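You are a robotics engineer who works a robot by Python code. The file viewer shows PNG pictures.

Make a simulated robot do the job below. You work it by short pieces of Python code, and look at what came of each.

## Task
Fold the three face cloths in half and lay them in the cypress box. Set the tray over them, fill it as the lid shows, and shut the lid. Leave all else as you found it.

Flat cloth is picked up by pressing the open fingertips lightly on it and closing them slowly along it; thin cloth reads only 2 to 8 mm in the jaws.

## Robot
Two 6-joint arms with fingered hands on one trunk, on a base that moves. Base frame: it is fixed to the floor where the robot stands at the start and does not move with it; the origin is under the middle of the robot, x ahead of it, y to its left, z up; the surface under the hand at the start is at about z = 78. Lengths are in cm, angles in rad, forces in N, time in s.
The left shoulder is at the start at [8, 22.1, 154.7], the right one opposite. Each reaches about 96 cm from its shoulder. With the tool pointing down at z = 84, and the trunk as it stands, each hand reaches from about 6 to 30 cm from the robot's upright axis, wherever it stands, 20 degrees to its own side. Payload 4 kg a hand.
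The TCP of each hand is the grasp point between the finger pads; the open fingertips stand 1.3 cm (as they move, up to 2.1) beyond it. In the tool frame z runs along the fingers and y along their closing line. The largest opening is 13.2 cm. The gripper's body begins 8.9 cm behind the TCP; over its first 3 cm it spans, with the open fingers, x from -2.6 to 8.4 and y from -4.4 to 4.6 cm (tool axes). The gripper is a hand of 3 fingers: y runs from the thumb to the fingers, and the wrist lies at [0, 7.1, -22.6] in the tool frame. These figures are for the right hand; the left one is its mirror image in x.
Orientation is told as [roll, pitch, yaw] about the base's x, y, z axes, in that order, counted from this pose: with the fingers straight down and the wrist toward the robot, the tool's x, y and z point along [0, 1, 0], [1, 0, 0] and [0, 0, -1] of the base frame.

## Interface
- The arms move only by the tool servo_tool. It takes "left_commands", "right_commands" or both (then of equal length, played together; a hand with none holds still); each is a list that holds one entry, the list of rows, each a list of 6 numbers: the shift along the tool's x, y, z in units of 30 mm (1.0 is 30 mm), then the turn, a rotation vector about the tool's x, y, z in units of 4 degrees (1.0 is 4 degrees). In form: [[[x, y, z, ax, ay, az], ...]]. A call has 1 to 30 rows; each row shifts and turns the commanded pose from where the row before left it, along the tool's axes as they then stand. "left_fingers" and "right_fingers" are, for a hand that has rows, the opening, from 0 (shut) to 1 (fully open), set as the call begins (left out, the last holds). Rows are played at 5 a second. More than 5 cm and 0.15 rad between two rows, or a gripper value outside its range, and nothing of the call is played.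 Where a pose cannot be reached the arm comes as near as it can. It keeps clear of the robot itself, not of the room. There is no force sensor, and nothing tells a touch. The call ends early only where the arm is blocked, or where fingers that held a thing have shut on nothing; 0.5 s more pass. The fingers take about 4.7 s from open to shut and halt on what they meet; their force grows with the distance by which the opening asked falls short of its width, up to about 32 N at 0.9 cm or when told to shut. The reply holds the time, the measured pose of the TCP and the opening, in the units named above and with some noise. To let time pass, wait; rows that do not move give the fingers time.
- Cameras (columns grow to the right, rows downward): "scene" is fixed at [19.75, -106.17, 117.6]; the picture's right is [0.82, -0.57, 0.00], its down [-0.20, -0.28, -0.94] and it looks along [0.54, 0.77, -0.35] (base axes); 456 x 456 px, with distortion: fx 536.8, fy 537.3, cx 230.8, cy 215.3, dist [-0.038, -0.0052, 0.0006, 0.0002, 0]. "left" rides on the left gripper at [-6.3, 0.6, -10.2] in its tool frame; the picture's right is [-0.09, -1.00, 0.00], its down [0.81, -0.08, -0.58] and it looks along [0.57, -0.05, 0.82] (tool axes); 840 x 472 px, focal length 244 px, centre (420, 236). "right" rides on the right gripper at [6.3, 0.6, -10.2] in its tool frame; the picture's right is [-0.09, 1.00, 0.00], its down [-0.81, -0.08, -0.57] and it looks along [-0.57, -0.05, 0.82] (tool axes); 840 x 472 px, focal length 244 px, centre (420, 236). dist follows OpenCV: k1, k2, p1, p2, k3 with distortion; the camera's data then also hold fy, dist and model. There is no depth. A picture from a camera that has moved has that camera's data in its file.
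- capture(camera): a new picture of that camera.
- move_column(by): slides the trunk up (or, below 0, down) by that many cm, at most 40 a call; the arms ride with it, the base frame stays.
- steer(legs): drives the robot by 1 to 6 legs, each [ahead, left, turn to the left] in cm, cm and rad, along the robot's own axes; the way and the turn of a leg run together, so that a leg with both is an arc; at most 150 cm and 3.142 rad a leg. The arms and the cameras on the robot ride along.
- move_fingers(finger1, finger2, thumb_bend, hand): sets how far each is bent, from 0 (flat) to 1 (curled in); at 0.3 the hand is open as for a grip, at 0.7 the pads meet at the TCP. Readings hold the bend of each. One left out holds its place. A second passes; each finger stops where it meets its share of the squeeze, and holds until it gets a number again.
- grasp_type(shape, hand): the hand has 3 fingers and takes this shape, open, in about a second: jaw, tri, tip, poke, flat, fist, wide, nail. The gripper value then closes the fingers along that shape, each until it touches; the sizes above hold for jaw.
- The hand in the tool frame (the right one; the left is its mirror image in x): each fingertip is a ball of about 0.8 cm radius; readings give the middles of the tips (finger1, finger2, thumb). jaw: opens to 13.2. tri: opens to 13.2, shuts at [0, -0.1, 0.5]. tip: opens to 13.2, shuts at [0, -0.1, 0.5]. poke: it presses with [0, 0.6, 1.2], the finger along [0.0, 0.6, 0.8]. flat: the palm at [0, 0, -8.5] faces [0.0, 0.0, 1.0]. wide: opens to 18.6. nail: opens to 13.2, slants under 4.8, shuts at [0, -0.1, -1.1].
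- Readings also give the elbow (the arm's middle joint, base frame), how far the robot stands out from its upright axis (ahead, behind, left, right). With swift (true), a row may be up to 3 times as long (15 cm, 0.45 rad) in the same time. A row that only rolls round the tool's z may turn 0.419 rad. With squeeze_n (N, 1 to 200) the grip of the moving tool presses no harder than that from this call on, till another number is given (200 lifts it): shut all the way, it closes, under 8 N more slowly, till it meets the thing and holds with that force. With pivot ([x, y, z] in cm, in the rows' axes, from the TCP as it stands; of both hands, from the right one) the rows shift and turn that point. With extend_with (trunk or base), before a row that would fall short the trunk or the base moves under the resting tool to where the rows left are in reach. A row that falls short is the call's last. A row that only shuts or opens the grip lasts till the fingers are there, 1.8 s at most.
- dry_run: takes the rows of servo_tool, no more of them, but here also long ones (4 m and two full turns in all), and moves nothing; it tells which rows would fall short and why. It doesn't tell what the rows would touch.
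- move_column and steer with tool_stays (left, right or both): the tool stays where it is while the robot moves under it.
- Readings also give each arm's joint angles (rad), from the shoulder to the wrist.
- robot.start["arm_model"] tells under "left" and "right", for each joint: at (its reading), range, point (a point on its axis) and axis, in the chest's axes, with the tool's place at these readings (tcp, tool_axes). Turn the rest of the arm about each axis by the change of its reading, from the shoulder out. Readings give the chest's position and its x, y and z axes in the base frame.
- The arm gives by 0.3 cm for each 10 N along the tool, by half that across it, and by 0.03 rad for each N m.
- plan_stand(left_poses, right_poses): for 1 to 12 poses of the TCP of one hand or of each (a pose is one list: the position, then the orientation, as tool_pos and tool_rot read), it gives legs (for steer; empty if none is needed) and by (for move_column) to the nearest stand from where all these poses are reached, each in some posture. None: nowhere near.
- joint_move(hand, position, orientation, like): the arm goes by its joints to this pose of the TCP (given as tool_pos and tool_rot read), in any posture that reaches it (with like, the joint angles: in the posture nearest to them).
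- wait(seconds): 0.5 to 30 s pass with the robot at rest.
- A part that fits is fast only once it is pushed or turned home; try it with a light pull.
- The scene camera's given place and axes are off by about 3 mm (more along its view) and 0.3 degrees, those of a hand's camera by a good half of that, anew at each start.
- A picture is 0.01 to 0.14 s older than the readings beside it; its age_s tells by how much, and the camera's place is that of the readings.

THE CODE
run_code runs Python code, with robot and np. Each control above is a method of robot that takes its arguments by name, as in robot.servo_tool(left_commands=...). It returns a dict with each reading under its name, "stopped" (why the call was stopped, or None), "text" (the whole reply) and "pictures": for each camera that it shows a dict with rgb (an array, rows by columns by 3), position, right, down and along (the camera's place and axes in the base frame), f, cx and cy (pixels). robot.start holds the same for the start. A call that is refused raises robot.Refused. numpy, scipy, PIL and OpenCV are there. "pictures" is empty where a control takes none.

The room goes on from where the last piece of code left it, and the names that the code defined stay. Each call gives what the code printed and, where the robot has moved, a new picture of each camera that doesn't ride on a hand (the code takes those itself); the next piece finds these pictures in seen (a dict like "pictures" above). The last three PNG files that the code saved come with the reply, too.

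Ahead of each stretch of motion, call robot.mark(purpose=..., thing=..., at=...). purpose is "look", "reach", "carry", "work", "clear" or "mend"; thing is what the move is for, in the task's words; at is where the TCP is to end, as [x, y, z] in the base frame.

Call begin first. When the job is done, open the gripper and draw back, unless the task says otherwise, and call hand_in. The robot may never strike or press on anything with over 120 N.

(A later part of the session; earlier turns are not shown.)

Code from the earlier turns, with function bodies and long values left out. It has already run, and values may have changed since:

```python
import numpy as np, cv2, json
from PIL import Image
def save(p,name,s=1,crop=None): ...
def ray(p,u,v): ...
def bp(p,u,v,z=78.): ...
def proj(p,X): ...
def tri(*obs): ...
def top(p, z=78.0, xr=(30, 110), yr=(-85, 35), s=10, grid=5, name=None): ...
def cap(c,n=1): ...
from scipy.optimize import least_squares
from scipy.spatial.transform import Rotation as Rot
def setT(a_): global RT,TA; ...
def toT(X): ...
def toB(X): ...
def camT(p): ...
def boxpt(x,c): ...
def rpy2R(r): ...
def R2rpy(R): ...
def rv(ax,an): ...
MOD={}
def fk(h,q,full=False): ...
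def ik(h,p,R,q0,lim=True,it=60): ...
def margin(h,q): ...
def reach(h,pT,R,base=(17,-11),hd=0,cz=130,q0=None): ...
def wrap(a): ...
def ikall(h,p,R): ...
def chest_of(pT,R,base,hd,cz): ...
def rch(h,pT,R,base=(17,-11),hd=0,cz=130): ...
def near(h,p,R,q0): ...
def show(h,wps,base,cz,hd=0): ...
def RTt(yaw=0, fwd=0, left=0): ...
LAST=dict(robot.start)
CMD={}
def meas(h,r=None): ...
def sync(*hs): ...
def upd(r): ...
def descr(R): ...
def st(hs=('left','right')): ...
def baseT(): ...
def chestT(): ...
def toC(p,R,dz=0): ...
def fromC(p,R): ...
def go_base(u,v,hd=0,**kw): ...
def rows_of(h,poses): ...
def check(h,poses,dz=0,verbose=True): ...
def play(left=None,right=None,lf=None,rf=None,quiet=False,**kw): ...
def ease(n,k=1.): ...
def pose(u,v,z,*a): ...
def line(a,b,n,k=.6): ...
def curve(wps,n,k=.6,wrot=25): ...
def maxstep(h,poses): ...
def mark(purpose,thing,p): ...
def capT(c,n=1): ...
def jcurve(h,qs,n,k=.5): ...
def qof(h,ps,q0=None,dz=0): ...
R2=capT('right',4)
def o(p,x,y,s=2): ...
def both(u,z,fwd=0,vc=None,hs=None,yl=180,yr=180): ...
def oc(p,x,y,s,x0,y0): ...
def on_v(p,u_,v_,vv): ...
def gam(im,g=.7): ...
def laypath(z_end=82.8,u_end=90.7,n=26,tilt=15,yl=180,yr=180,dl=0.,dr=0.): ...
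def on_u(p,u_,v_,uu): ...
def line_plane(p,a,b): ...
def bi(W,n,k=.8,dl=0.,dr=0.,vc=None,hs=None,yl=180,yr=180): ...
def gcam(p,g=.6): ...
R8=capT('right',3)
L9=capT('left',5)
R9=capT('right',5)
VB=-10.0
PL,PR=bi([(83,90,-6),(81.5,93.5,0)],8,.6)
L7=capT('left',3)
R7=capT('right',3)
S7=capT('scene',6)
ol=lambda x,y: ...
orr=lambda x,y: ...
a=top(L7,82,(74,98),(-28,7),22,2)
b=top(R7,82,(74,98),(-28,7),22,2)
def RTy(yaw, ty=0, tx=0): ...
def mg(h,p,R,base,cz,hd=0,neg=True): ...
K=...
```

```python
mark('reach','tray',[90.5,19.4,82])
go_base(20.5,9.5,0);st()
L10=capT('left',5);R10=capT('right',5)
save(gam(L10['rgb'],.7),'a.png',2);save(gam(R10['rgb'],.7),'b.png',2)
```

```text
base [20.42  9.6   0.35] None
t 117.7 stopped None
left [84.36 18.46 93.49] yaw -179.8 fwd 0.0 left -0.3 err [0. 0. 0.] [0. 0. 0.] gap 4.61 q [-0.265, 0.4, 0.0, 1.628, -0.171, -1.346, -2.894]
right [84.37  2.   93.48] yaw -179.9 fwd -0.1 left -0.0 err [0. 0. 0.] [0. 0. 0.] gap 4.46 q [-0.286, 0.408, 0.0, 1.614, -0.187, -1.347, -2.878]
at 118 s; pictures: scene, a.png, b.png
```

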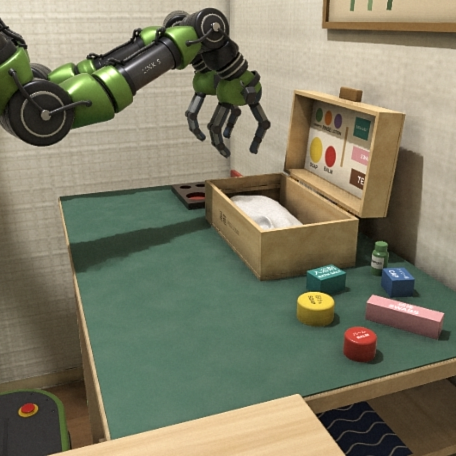

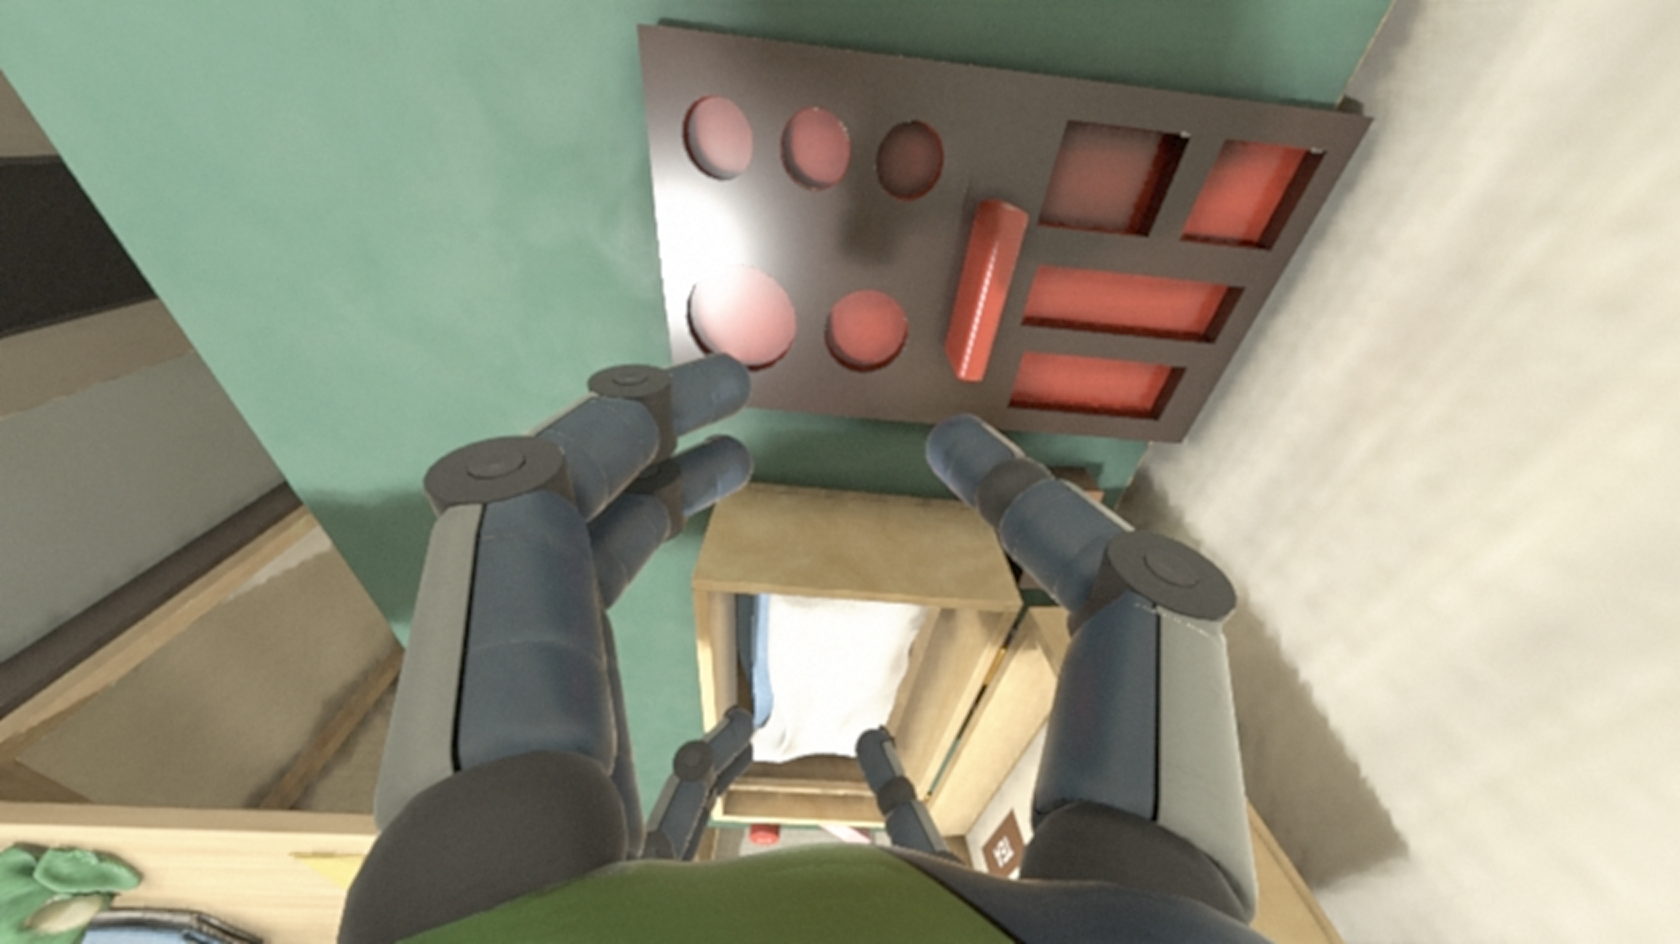

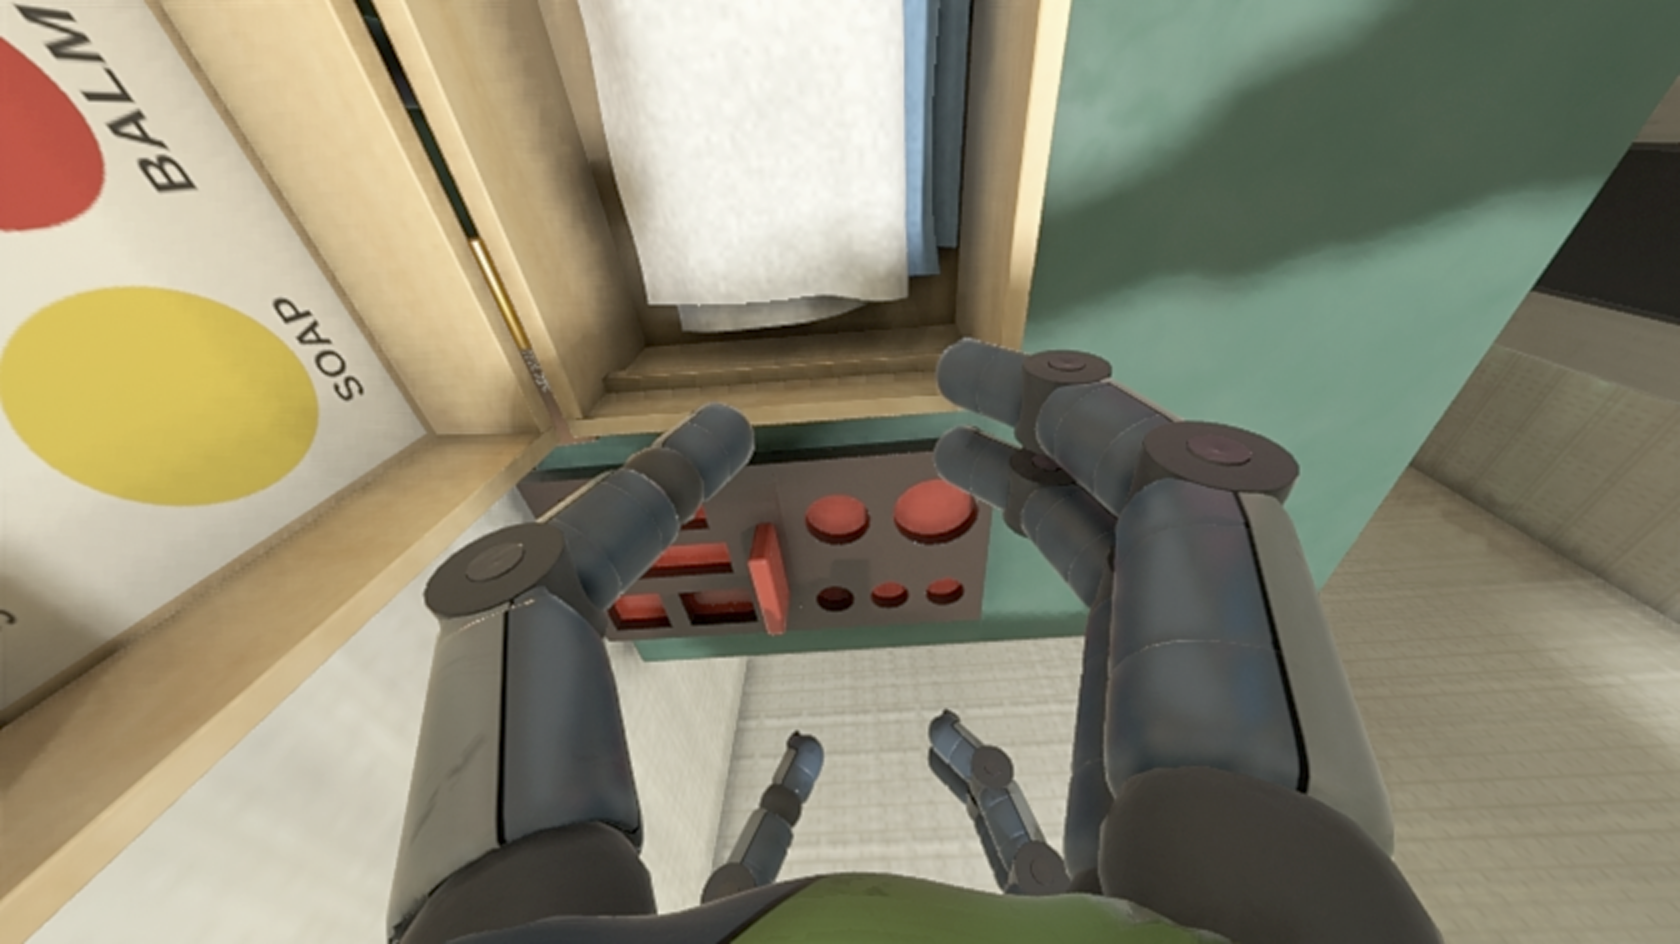

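```python
print('tray corners',[bp(*o(L10,*xy),79.6).round(2) for xy in [(638,24),(1373,118),(1183,442)]],bp(*o(R10,981,619),79.6).round(2))
print('handle',tri(o(L10,1014,209),o(R10,776,633)),tri(o(L10,970,379),o(R10,757,562)))
mark('reach','tray',[90.5,19.4,82])
gl=pose(66,38,97,-163)
PL=curve([CMD['left'],pose(79,30,96,-166),gl],14,.8)
Rg=RTy(180,0,10)
PR=curve([CMD['right'],(np.array([85.3,10.5,93]),RTy(180,0,4)),(np.array([90.2,18.3,88]),Rg),(np.array([90.5,19.1,84.6]),Rg)],16,.9)
check('left',PL);check('right',PR);print(maxstep('left',PL),maxstep('right',PR))
play(PL,PR,rf=.3)
Ra=capT('right',4);La=capT('left',2);save(gam(Ra['rgb'],.7),'a.png',2);save(La,'b.png',2)
top(gcam(Ra,.7),79.6,(74,108),(8,30),30,2,'c.png')
```

```text
tray corners [array([76.12, 27.06, 79.6 ]), array([104.96,  27.05,  79.6 ]), array([105.05,  11.76,  79.6 ])] [75.79 27.24 79.6 ]
handle (array([90.53, 22.86, 83.11]), array([0.04, 0.04])) (array([90.53, 16.02, 83.25]), array([0., 0.]))
left n 14 min margin -0.01 max step 0.07 end q [ 0.13 -0.02  0.    2.31 -0.11 -1.59 -3.01]
right n 16 min margin 0.13 max step 0.11 end q [-0.46  0.72  0.    0.82 -0.23 -0.84 -2.52]
(np.float64(2.65), np.float64(0.05)) (np.float64(2.31), np.float64(0.02))
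t 121.5 stopped None
left [66.02 37.77 97.  ] yaw -162.8 fwd 0.2 left -0.3 err [ 0.02 -0.23 -0.  ] [-0.3 -0.2  0.2] gap 4.61 q [0.133, -0.03, 0.0, 2.32, -0.101, -1.592, -3.014]
right [90.43 19.06 84.64] yaw -179.8 fwd -0.2 left 10.2 err [-0.07 -0.04  0.04] [0.2 0.1 0.2] gap 3.96 q [-0.464, 0.709, 0.0, 0.84, -0.22, -0.859, -2.529]
at 121 s; pictures: scene, a.png, b.png, c.png
```

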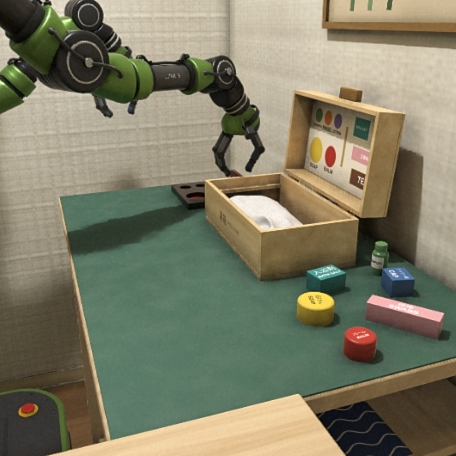

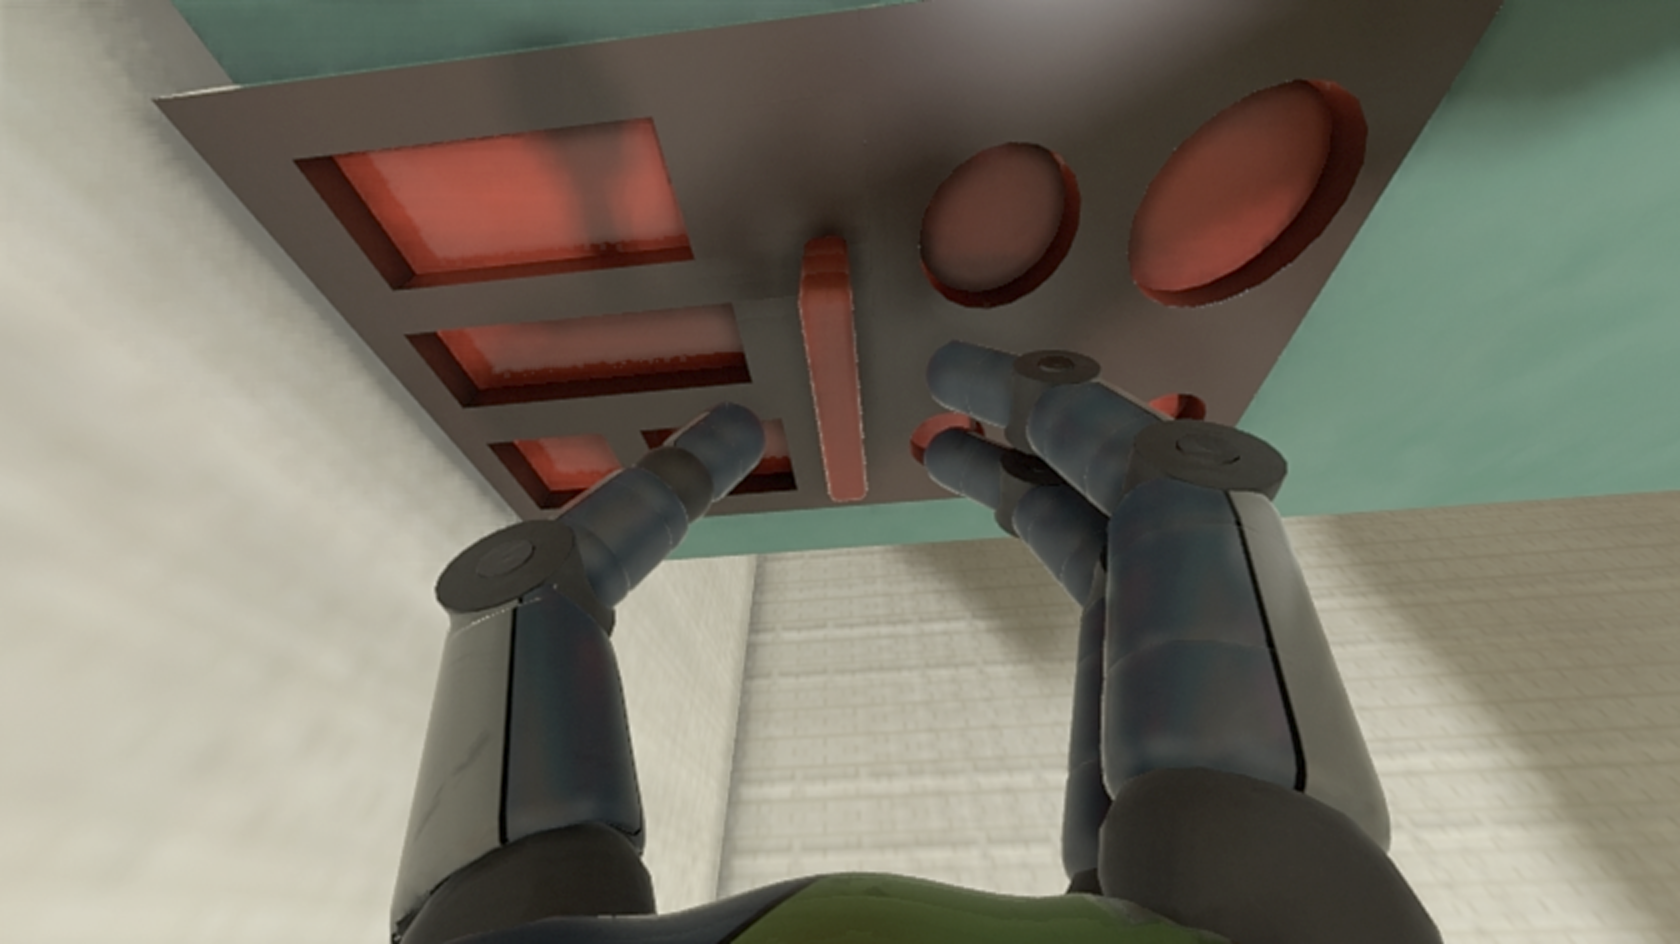

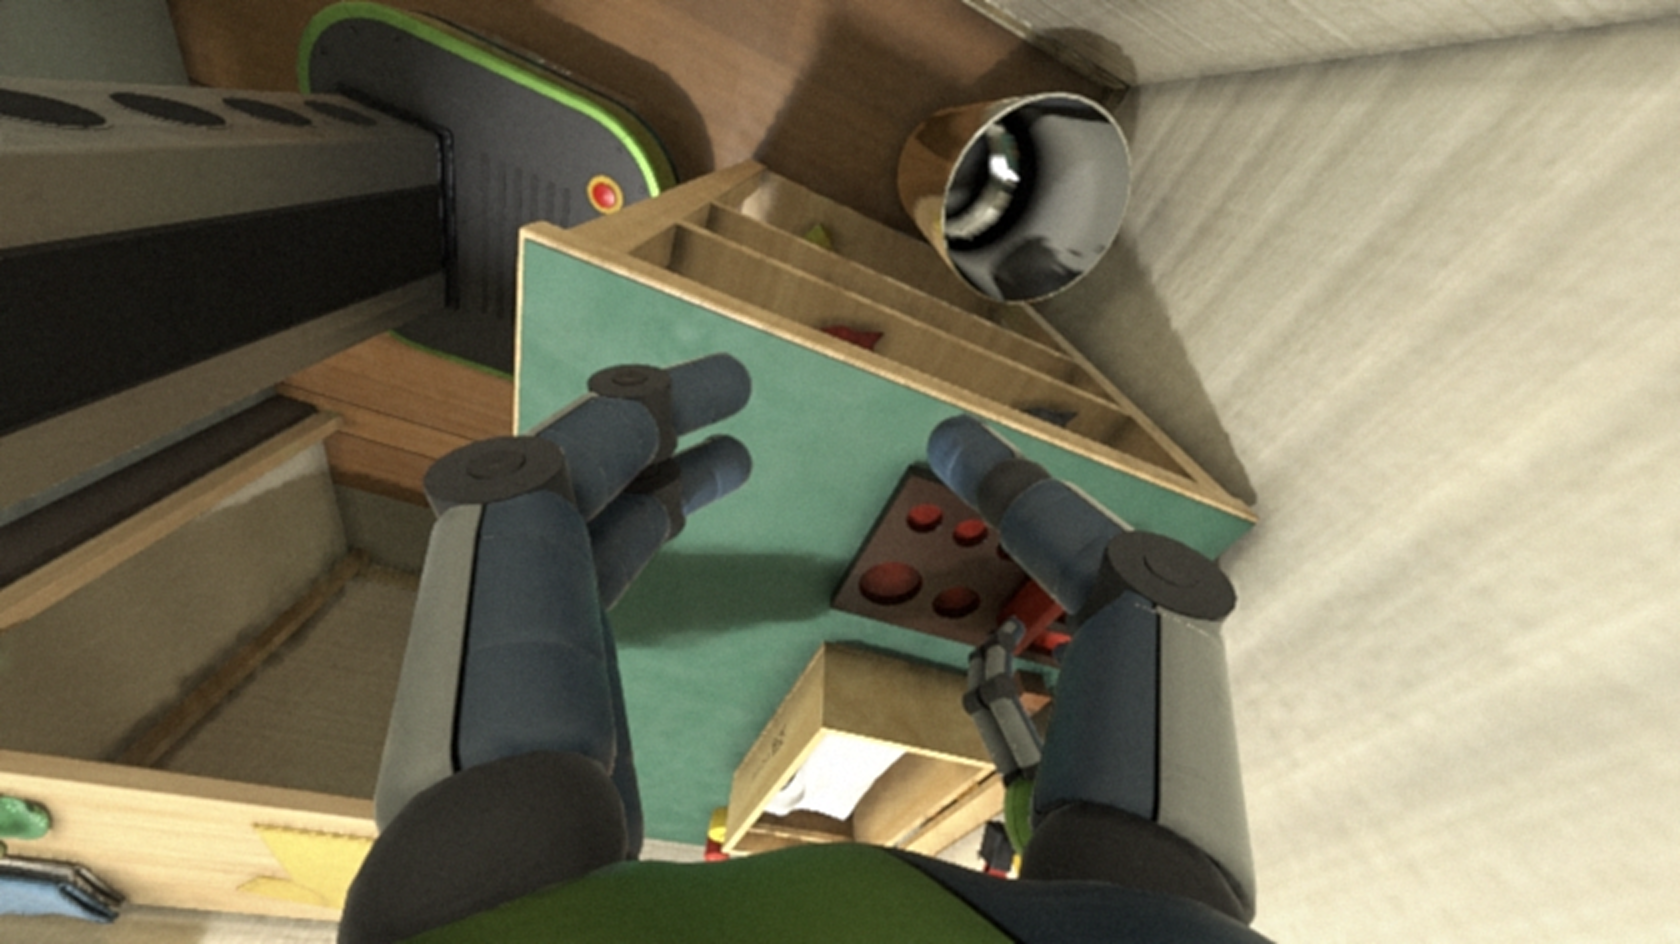

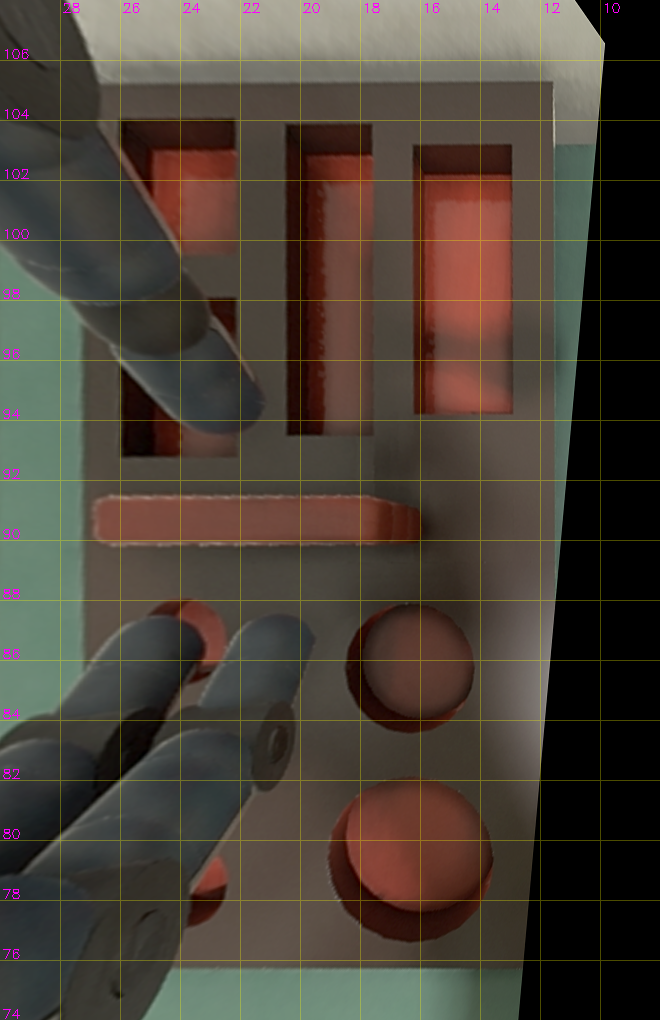

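```python
from scipy.ndimage import map_coordinates, gaussian_filter
R11=Ra
MOUNT={'left':np.zeros(6),'right':np.zeros(6)}
def cor(p,x):
    # correction x=(shift in cam axes, rotvec deg in cam axes)
    q=dict(p);A=np.stack([p['right'],p['down'],p['along']],1);U,_,Vt=np.linalg.svd(A);A=U@Vt
    q['position']=p['position']+A@x[:3];B=A@Rot.from_rotvec(np.radians(x[3:])).as_matrix()
    q['right'],q['down'],q['along']=B.T;return q
def rect_s(a0,a1,b0,b1,step=.5,m=.25):
    out=[]
    for (p,q,n) in [((a0,b0),(a1,b0),(0,-1)),((a0,b1),(a1,b1),(0,1)),((a0,b0),(a0,b1),(-1,0)),((a1,b0),(a1,b1),(1,0))]:
        out.append((np.array(p),np.array(q),np.array(n,float)))
    return out
def rect_pts(a0,a1,b0,b1,na,nb):
    P=[];N=[]
    for k,(p,q,n) in enumerate(rect_s(a0,a1,b0,b1)):
        m=na if k<2 else nb
        t=(np.arange(m)+.7)/(m+.4);P.append(p+(q-p)*t[:,None]);N.append(np.tile(n,(m,1)))
    return np.vstack(P),np.vstack(N)
def circ_pts(a,b,r,n):
    t=np.arange(n)*2*np.pi/n;N=np.stack([np.cos(t),np.sin(t)],1);return np.array([a,b])+r*N,N
LAY0=np.array([14.45,7.68, 11.05,4.55,2.2,1.9, 4.82,4.55,2.58,1.9, 7.98,-.4,5.07,1.4, 7.98,-4.78,4.37,1.58, -11.7,4.43,1.4,-7.75,4.43,1.4,-3.78,4.43,1.4,-10.95,-3,2.68,-4.72,-3,2.08])
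WN=['cap','salt','swabs','tea','shampoo','rinse','lotion','soap','balm']
def tray_model(L):
    P=[];N=[];G=[]
    p,n=rect_pts(-L[0],L[0],-L[1],L[1],40,22);P.append(p);N.append(n);G+=[-1]*len(p)
    for i in range(4):
        a,b,ha,hb=L[2+4*i:6+4*i];p,n=rect_pts(a-ha,a+ha,b-hb,b+hb,[8,9,16,14][i],7);P.append(p);N.append(-n);G+=[i]*len(p)
    for i in range(5):
        a,b,r=L[18+3*i:21+3*i];p,n=circ_pts(a,b,r,[20,20,20,32,26][i]);P.append(p);N.append(-n);G+=[4+i]*len(p)
    P=np.vstack(P);N=np.vstack(N);z=np.zeros((len(P),1))
    return np.hstack([P,z]),np.hstack([N,z]),np.array(G)   # N points off the top surface
def poseR(x): return Rot.from_euler('xyz',[x[4] if len(x)>4 else 0,x[5] if len(x)>5 else 0,x[3]],degrees=True).as_matrix()
def pn(p,X,N):
    uv=np.atleast_2d(proj(p,X));T=np.cross(N,[0,0,1.]) if N.shape[1]==3 else None
    return uv
def normals2d(p,X,Nw,Tw):
    uv=np.atleast_2d(proj(p,X));t=np.atleast_2d(proj(p,X+.01*Tw))-uv;n=np.stack([-t[:,1],t[:,0]],1);n/=np.linalg.norm(n,axis=1,keepdims=True)+1e-12
    s=np.sign(((np.atleast_2d(proj(p,X+.01*Nw))-uv)*n).sum(1));return uv,n*s[:,None]
def find_edges(p,uv,n,rng=3,thr=4,mask=None,g=.6,sig=None):
    if '_f' not in p: p['_f']=np.stack([gaussian_filter(255*(p['rgb'][...,c]/255.)**g,.5) for c in range(3)],-1)
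    im=p['_f'];H,W=im.shape[:2];s=np.arange(-rng-1,rng+1.01,.25);t=np.stack([-n[:,1],n[:,0]],1)
    prof=0
    for k in (-1,0,1):
        xy=uv[:,None,:]+s[None,:,None]*n[:,None,:]+k*t[:,None,:]-.5
        prof=prof+np.stack([map_coordinates(im[...,c],[xy[...,1],xy[...,0]],order=1,mode='nearest') for c in range(3)],-1)/3
    gr=np.linalg.norm(prof[:,4:]-prof[:,:-4],axis=2);ss=s[2:-2]
    off=np.full(len(uv),np.nan);stg=np.zeros(len(uv))
    for i in range(len(uv)):
        if not(4<uv[i,0]<W-4 and 4<uv[i,1]<H-4): continue
        if mask is not None and mask[int(uv[i,1]),int(uv[i,0])]: continue
        gi=gr[i];pk=[j for j in range(1,len(gi)-1) if gi[j]>=gi[j-1] and gi[j]>gi[j+1] and gi[j]>thr]
        if not pk: continue
        j=max(pk,key=lambda j:gi[j]*np.exp(-.5*(ss[j]/(sig or rng*.6))**2))
        lo,hi=max(0,j-3),min(len(gi),j+4);w=np.clip(gi[lo:hi]-.6*gi[j],0,None)
        off[i]=(w*ss[lo:hi]).sum()/w.sum();stg[i]=gi[j]
    return off,stg
def polymask(polys,s=2):
    m=np.zeros((472,840),np.uint8)
    for q in polys: cv2.fillPoly(m,[np.round(np.array(q)/s).astype(np.int32)],1)
    return m>0
FL_=[[(760,345),(760,480),(620,620),(650,944),(330,944),(420,460),(580,355)],[(915,430),(970,405),(1250,560),(1270,944),(1020,944),(1060,630),(920,480)]]
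FR_=[[(770,395),(770,460),(620,620),(660,944),(380,944),(415,560),(700,395)],[(915,345),(1120,340),(1310,440),(1420,944),(1050,944),(1080,610),(915,480)]]
MK={'left':polymask(FL_),'right':polymask(FR_)}
HB=[(-.6,-3.6),(.6,-3.6),(.6,3.6),(-.6,3.6)]
def hull_mask(p,X,grow=3):
    uv=proj(p,X);m=np.zeros(p['rgb'].shape[:2],np.uint8);cv2.fillConvexPoly(m,cv2.convexHull(np.clip(np.round(uv),-3000,3000).astype(np.int32)),1)
    return cv2.dilate(m,np.ones((2*grow+1,2*grow+1),np.uint8))>0
def handle_mask(p,x):
    X=np.array([[a,b,z] for a,b in HB for z in (0,3.6)])@poseR(x).T+x[:3];return hull_mask(p,X)
views=[('left',L9),('left',L10),('right',R9),('right',R10),('right',R11)]
x0=np.concatenate([[90.5,19.4,79.75,0],LAY0,np.zeros(12),np.zeros(6*len(views))])
def unpack(x):
    return x[:4],x[4:37],{'left':x[37:43],'right':x[43:49]},x[49:].reshape(-1,6)
x=x0.copy()
for rng in (5,3,2,1.5):
    T,L,M,E=unpack(x);P,N,G=tray_model(L);Rm=poseR(T);OB=[]
    for k,(h,p) in enumerate(views):
        q=cor(p,M[h]+E[k]);uv,n=normals2d(q,P@Rm.T+T[:3],N@Rm.T,np.cross(N,[0,0,1])@Rm.T)
        off,sg=find_edges(p,uv,n,rng,mask=MK[h]|handle_mask(q,T));ok=~np.isnan(off);OB.append((ok,(uv+np.nan_to_num(off)[:,None]*n)[ok],n[ok]))
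    def res(x):
        T,L,M,E=unpack(x);P,N,G=tray_model(L);X=P@poseR(T).T+T[:3];r=[]
        for k,(h,p) in enumerate(views):
            ok,uv,n=OB[k];e=((proj(cor(p,M[h]+E[k]),X[ok])-uv)*n).sum(1)/.4
            r.append(np.sign(e)*np.sqrt(np.log1p(e*e)))
        return np.concatenate(r+[x[37:49]/.17,(E/[.04,.04,.04,.05,.05,.05]).ravel()])
    x=least_squares(res,x,max_nfev=15).x
T,L,M,E=unpack(x);np.set_printoptions(suppress=True,linewidth=160)
print(T.round(3));print(L.round(2));print({k:v.round(2) for k,v in M.items()});print(E.round(2));print([ok.sum() for ok,_,_ in OB])
def draw(p,X,s=2,col=(0,255,0),im=None,g=.7):
    if im is None: im=cv2.resize(gam(p['rgb'],g),None,fx=s,fy=s,interpolation=cv2.INTER_CUBIC)
    for u_,v_ in np.atleast_2d(proj(p,X)):
        if abs(u_)<5000 and abs(v_)<5000: cv2.circle(im,(int((u_*s-.5)*8),int((v_*s-.5)*8)),8,col,-1,cv2.LINE_AA,3)
    return im
P,N,G=tray_model(L);X=P@poseR(T).T+T[:3]
Image.fromarray(draw(cor(R11,M['right']+E[4]),X)).save('a.png');Image.fromarray(draw(cor(L10,M['left']+E[1]),X,3)[:750,900:2150]).save('b.png')
```

```text
[90.611 19.307 79.608  0.2  ]
[ 14.64   7.81  11.22   4.61   2.24   1.92   4.89   4.6    2.62   1.93   8.11  -0.39   5.15   1.43   8.11  -4.81   4.45   1.64 -11.81   4.5    1.41  -7.81
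   4.5    1.41  -3.81   4.5    1.4  -11.02  -3.     2.71  -4.72  -3.     2.12]
{'left': array([-0.13,  0.1 , -0.15, -0.04,  0.26, -0.04]), 'right': array([-0.13, -0.09,  0.1 ,  0.02, -0.03,  0.04])}
[[ 0.01  0.01 -0.01 -0.01  0.   -0.01]
 [-0.02  0.   -0.    0.01  0.02  0.  ]
 [ 0.01  0.01  0.01  0.02  0.01  0.  ]
 [ 0.01  0.01 -0.01  0.02  0.01 -0.  ]
 [-0.02 -0.02 -0.   -0.04 -0.03  0.  ]]
[np.int64(371), np.int64(364), np.int64(206), np.int64(226), np.int64(241)]
at 121 s; pictures: a.png, b.png
```

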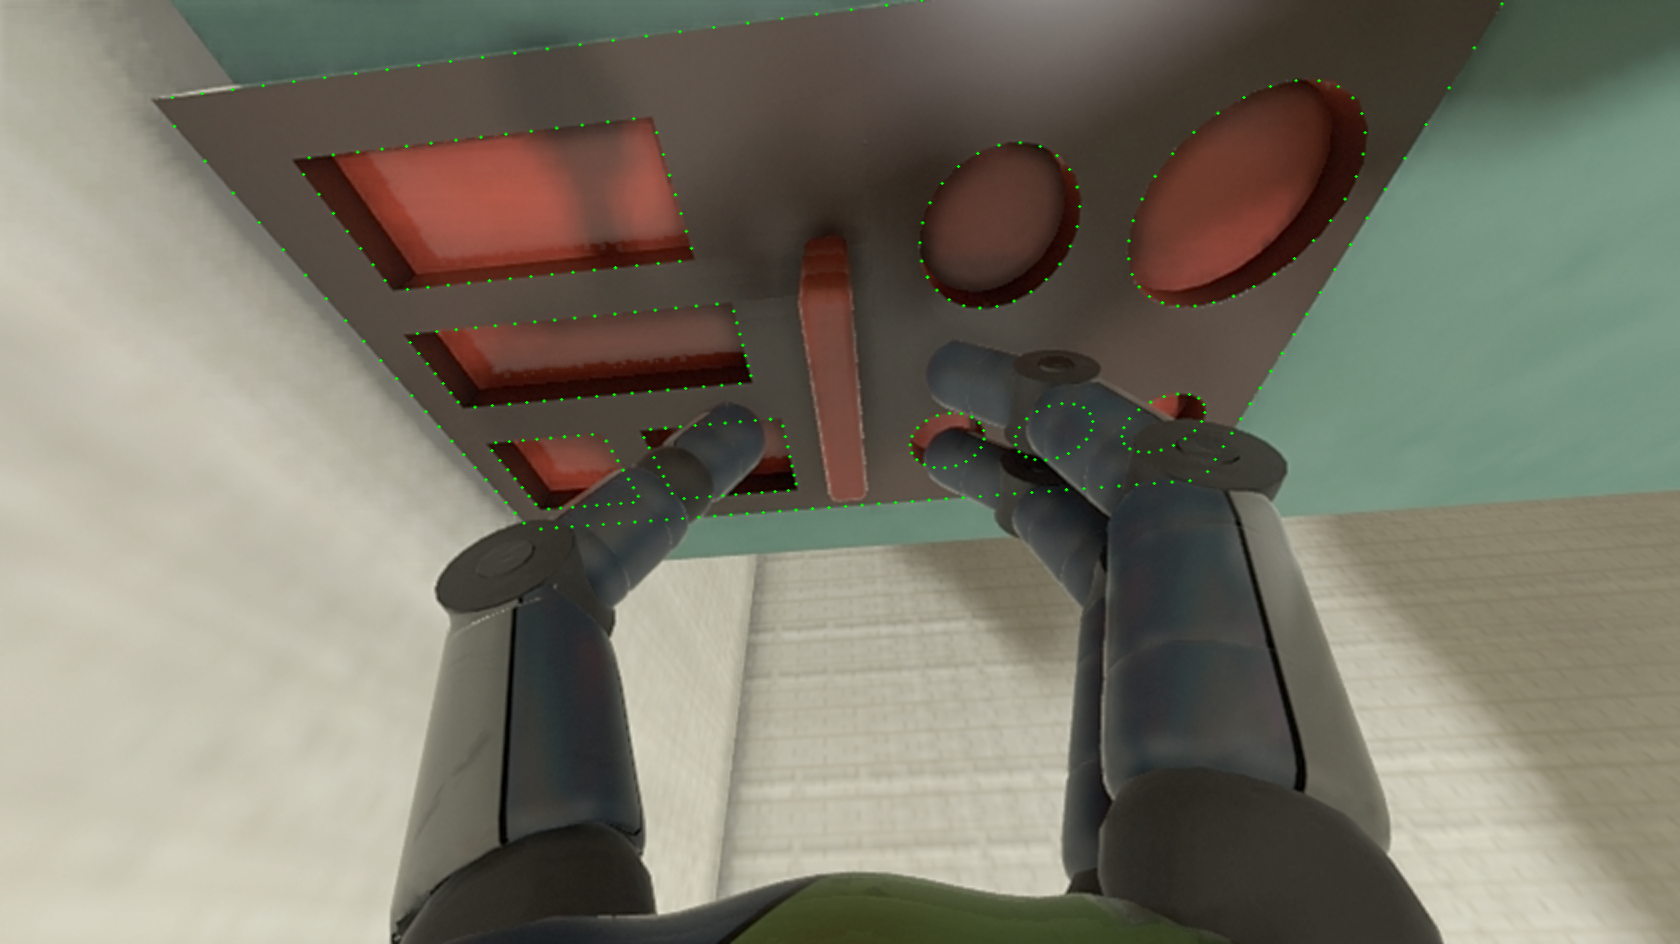

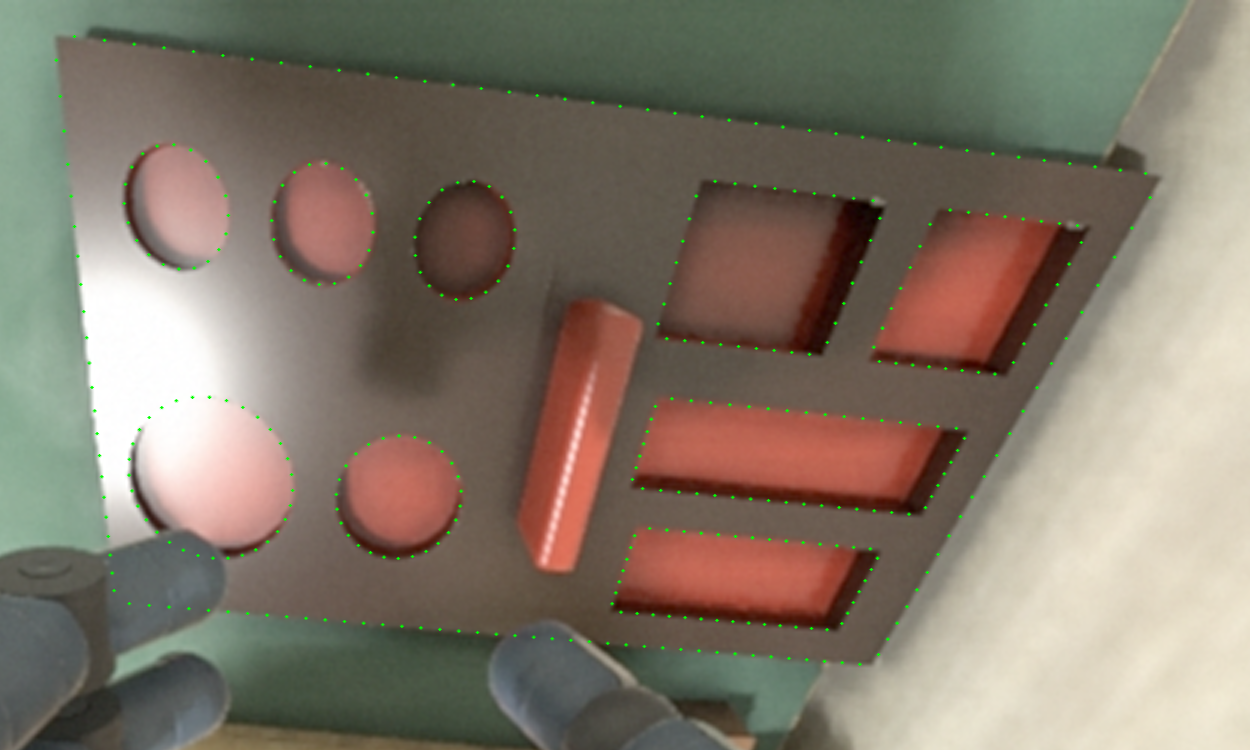

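```python
MOUNT={k:v.copy() for k,v in M.items()};LAY=L.copy();TR0=T.copy()
def capC(h,n=4): return cor(capT(h,n),MOUNT[h])
def box_model(D):
    # local axes like the tray's: a long, b short; D = inner half a, inner half b, wall
    p1,n1=rect_pts(-D[0],D[0],-D[1],D[1],40,24);p2,n2=rect_pts(-D[0]-D[2],D[0]+D[2],-D[1]-D[2],D[1]+D[2],40,24)
    P=np.vstack([p1,p2]);N=np.vstack([-n1,n2]);z=np.zeros((len(P),1));return np.hstack([P,z]),np.hstack([N,z])
def fit_box(views,x0,freeD=False,rngs=(5,3,2),masks=None):
    x=np.array(x0,float);global BD
    D=BD.copy()
    for rng in rngs:
        P,N=box_model(D);Rm=poseR(x);OB=[]
        for k,(h,p) in enumerate(views):
            uv,n=normals2d(p,P@Rm.T+x[:3],N@Rm.T,np.cross(N,[0,0,1])@Rm.T)
            off,sg=find_edges(p,uv,n,rng,mask=MK[h] if masks is None else masks[k]);ok=~np.isnan(off);OB.append((ok,(uv+np.nan_to_num(off)[:,None]*n)[ok],n[ok]))
        def res(y):
            P,N=box_model(y[4:] if freeD else D);X=P@poseR(y[:4]).T+y[:3];r=[]
            for k,(h,p) in enumerate(views):
                ok,uv,n=OB[k];e=((proj(p,X[ok])-uv)*n).sum(1)/.6;r.append(np.sign(e)*np.sqrt(np.log1p(e*e)))
            return np.concatenate(r)
        y=least_squares(res,np.concatenate([x,D]) if freeD else x).x;x=y[:4]
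        if freeD: D=y[4:]
    return x,D
BD=np.array([14.8,8.0,.85])
bv=[('left',cor(L7,MOUNT['left'])),('right',cor(R7,MOUNT['right'])),('right',cor(R10,MOUNT['right'])),('left',cor(L10,MOUNT['left']))]
BX,D=fit_box(bv,[86.55,-10.65,86.55,-90.7],True);print(BX.round(2),D.round(2))
BD=D
for v_ in bv: print(fit_box([v_],BX,rngs=(2,2))[0].round(2))
P,N=box_model(D);X=P@poseR(BX).T+BX[:3]
Image.fromarray(draw(bv[0][1],X,3,g=1)[:1140,1080:2220]).save('a.png');Image.fromarray(draw(bv[1][1],X,3,g=1)[:1140,360:1500]).save('b.png')
```

```text
[ 86.57 -10.63  86.65 -90.77] [14.79  7.99  0.81]
[ 86.57 -10.64  86.64 -90.77]
[ 86.57 -10.63  86.65 -90.79]
[ 86.56 -10.61  86.67 -90.72]
[ 86.56 -10.63  86.63 -90.8 ]
at 121 s; pictures: a.png, b.png
```

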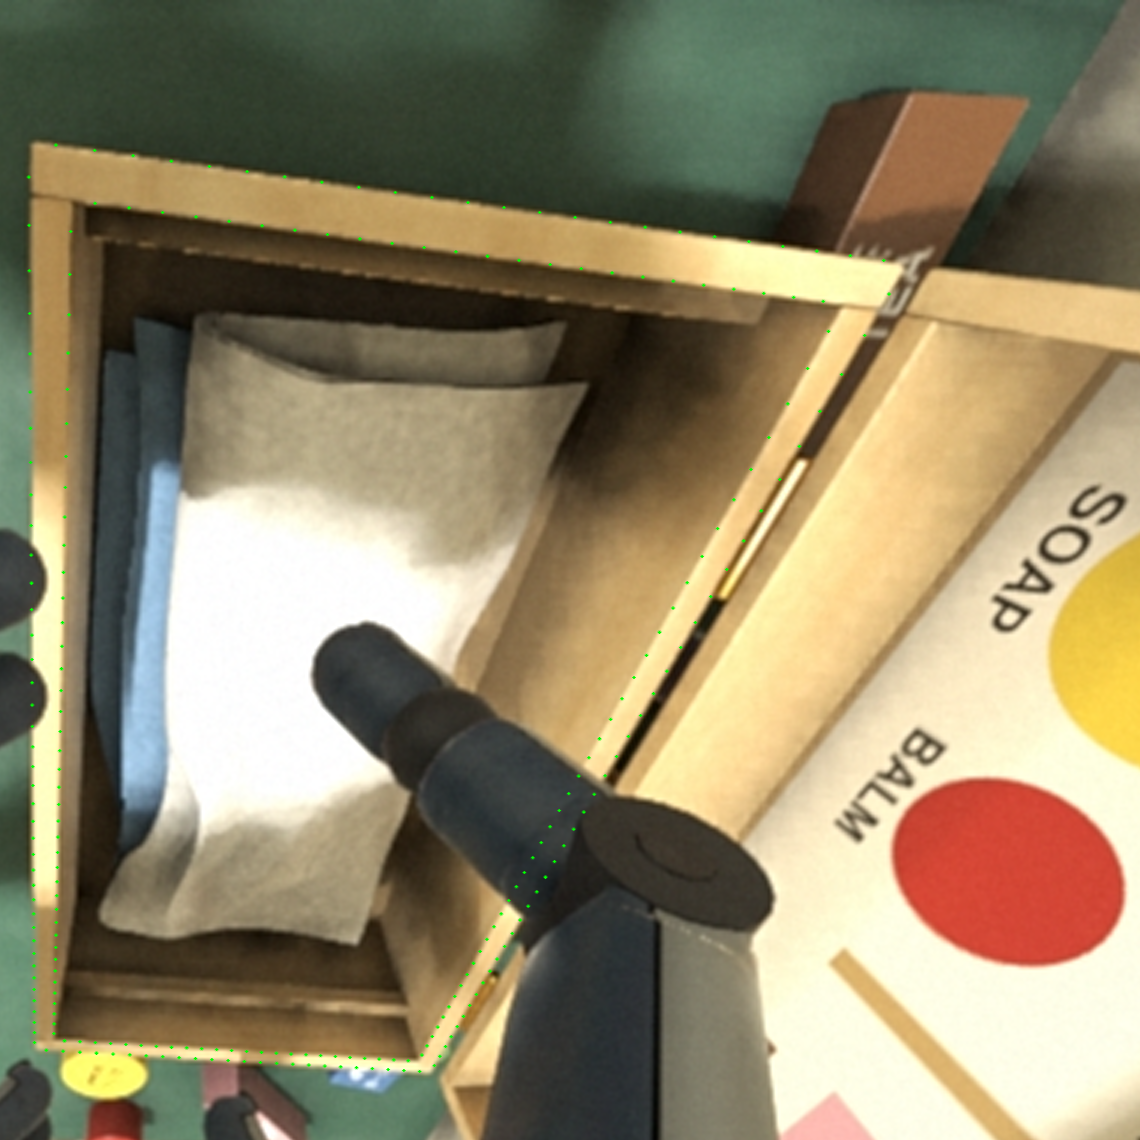

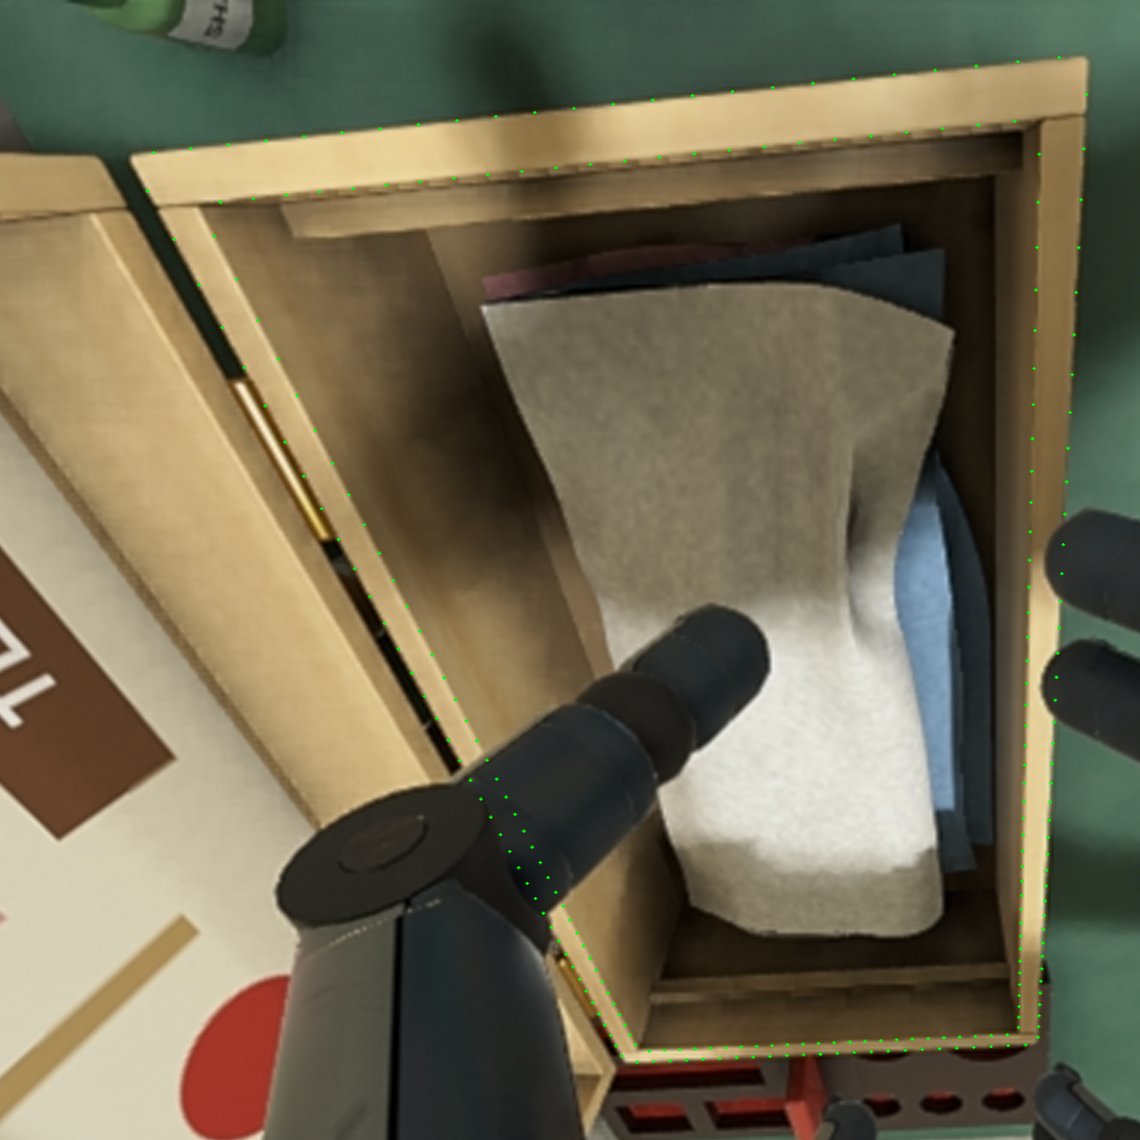

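```python
def tray_meas(h,p,x0,rngs=(5,3,2),free=6,mask=None,groups=None,ret=False):
    x=np.array(list(x0)+[0]*(6-len(x0)),float);P,N,G=tray_model(LAY)
    if groups is not None: k=np.isin(G,groups);P,N=P[k],N[k]
    for rng in rngs:
        Rm=poseR(x);uv,n=normals2d(p,P@Rm.T+x[:3],N@Rm.T,np.cross(N,[0,0,1])@Rm.T)
        m=MK[h]|handle_mask(p,x)
        if mask is not None: m=m|mask
        off,sg=find_edges(p,uv,n,rng,mask=m);ok=~np.isnan(off);tg=(uv+np.nan_to_num(off)[:,None]*n)[ok];n=n[ok]
        def res(y):
            xx=np.concatenate([y,x[free:]]);e=((proj(p,P[ok]@poseR(xx).T+xx[:3])-tg)*n).sum(1)/(.5 if rng<3 else 1.5);return np.sign(e)*np.sqrt(np.log1p(e*e))
        s=least_squares(res,x[:free]);x[:free]=s.x
    print('tray',x.round(2),'n',ok.sum(),'inl',(np.abs(s.fun)<.83).sum());return x
def show_tray(p,x,name,s=2,extra=None):
    P,N,G=tray_model(LAY);im=draw(p,P@poseR(x).T+x[:3],s)
    if extra is not None: im=draw(p,extra,s,(255,255,0),im)
    Image.fromarray(im).save(name)
MK['right']=polymask([[(860,395),(860,470),(680,630),(680,944),(380,944),(415,560),(700,395)],[(830,335),(1120,340),(1310,440),(1420,944),(1030,944),(1020,610),(830,490)]])
Rg=RTy(180.2,0,10)
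mark('reach','tray',[90.56,19.24,82])
g=(np.array([90.56,19.24,82.0]),Rg)
play(right=line(CMD['right'],g,5,1),quiet=True)
play(right=[g]*7,rf=0)
print(LAST['right_fingertips'])
Ra=capC('right');xt=tray_meas('right',Ra,TR0);show_tray(Ra,xt,'a.png')
```

```text
t 126.5 stopped None
right [90.58 19.19 82.01] yaw -179.8 fwd -0.0 left 10.0 err [ 0.02 -0.05  0.01] [-0. -0. -0.] gap 0.79 q [-0.466, 0.742, 0.0, 0.703, -0.25, -0.757, -2.492]
[[1.29, 1.07, 0.5], [-1.19, 1.09, 0.45], [0.05, -1.11, 0.31]]
tray [90.56 19.29 79.67 -0.18 -0.11 -0.21] n 200 inl 187
at 126 s; pictures: scene, a.png
```

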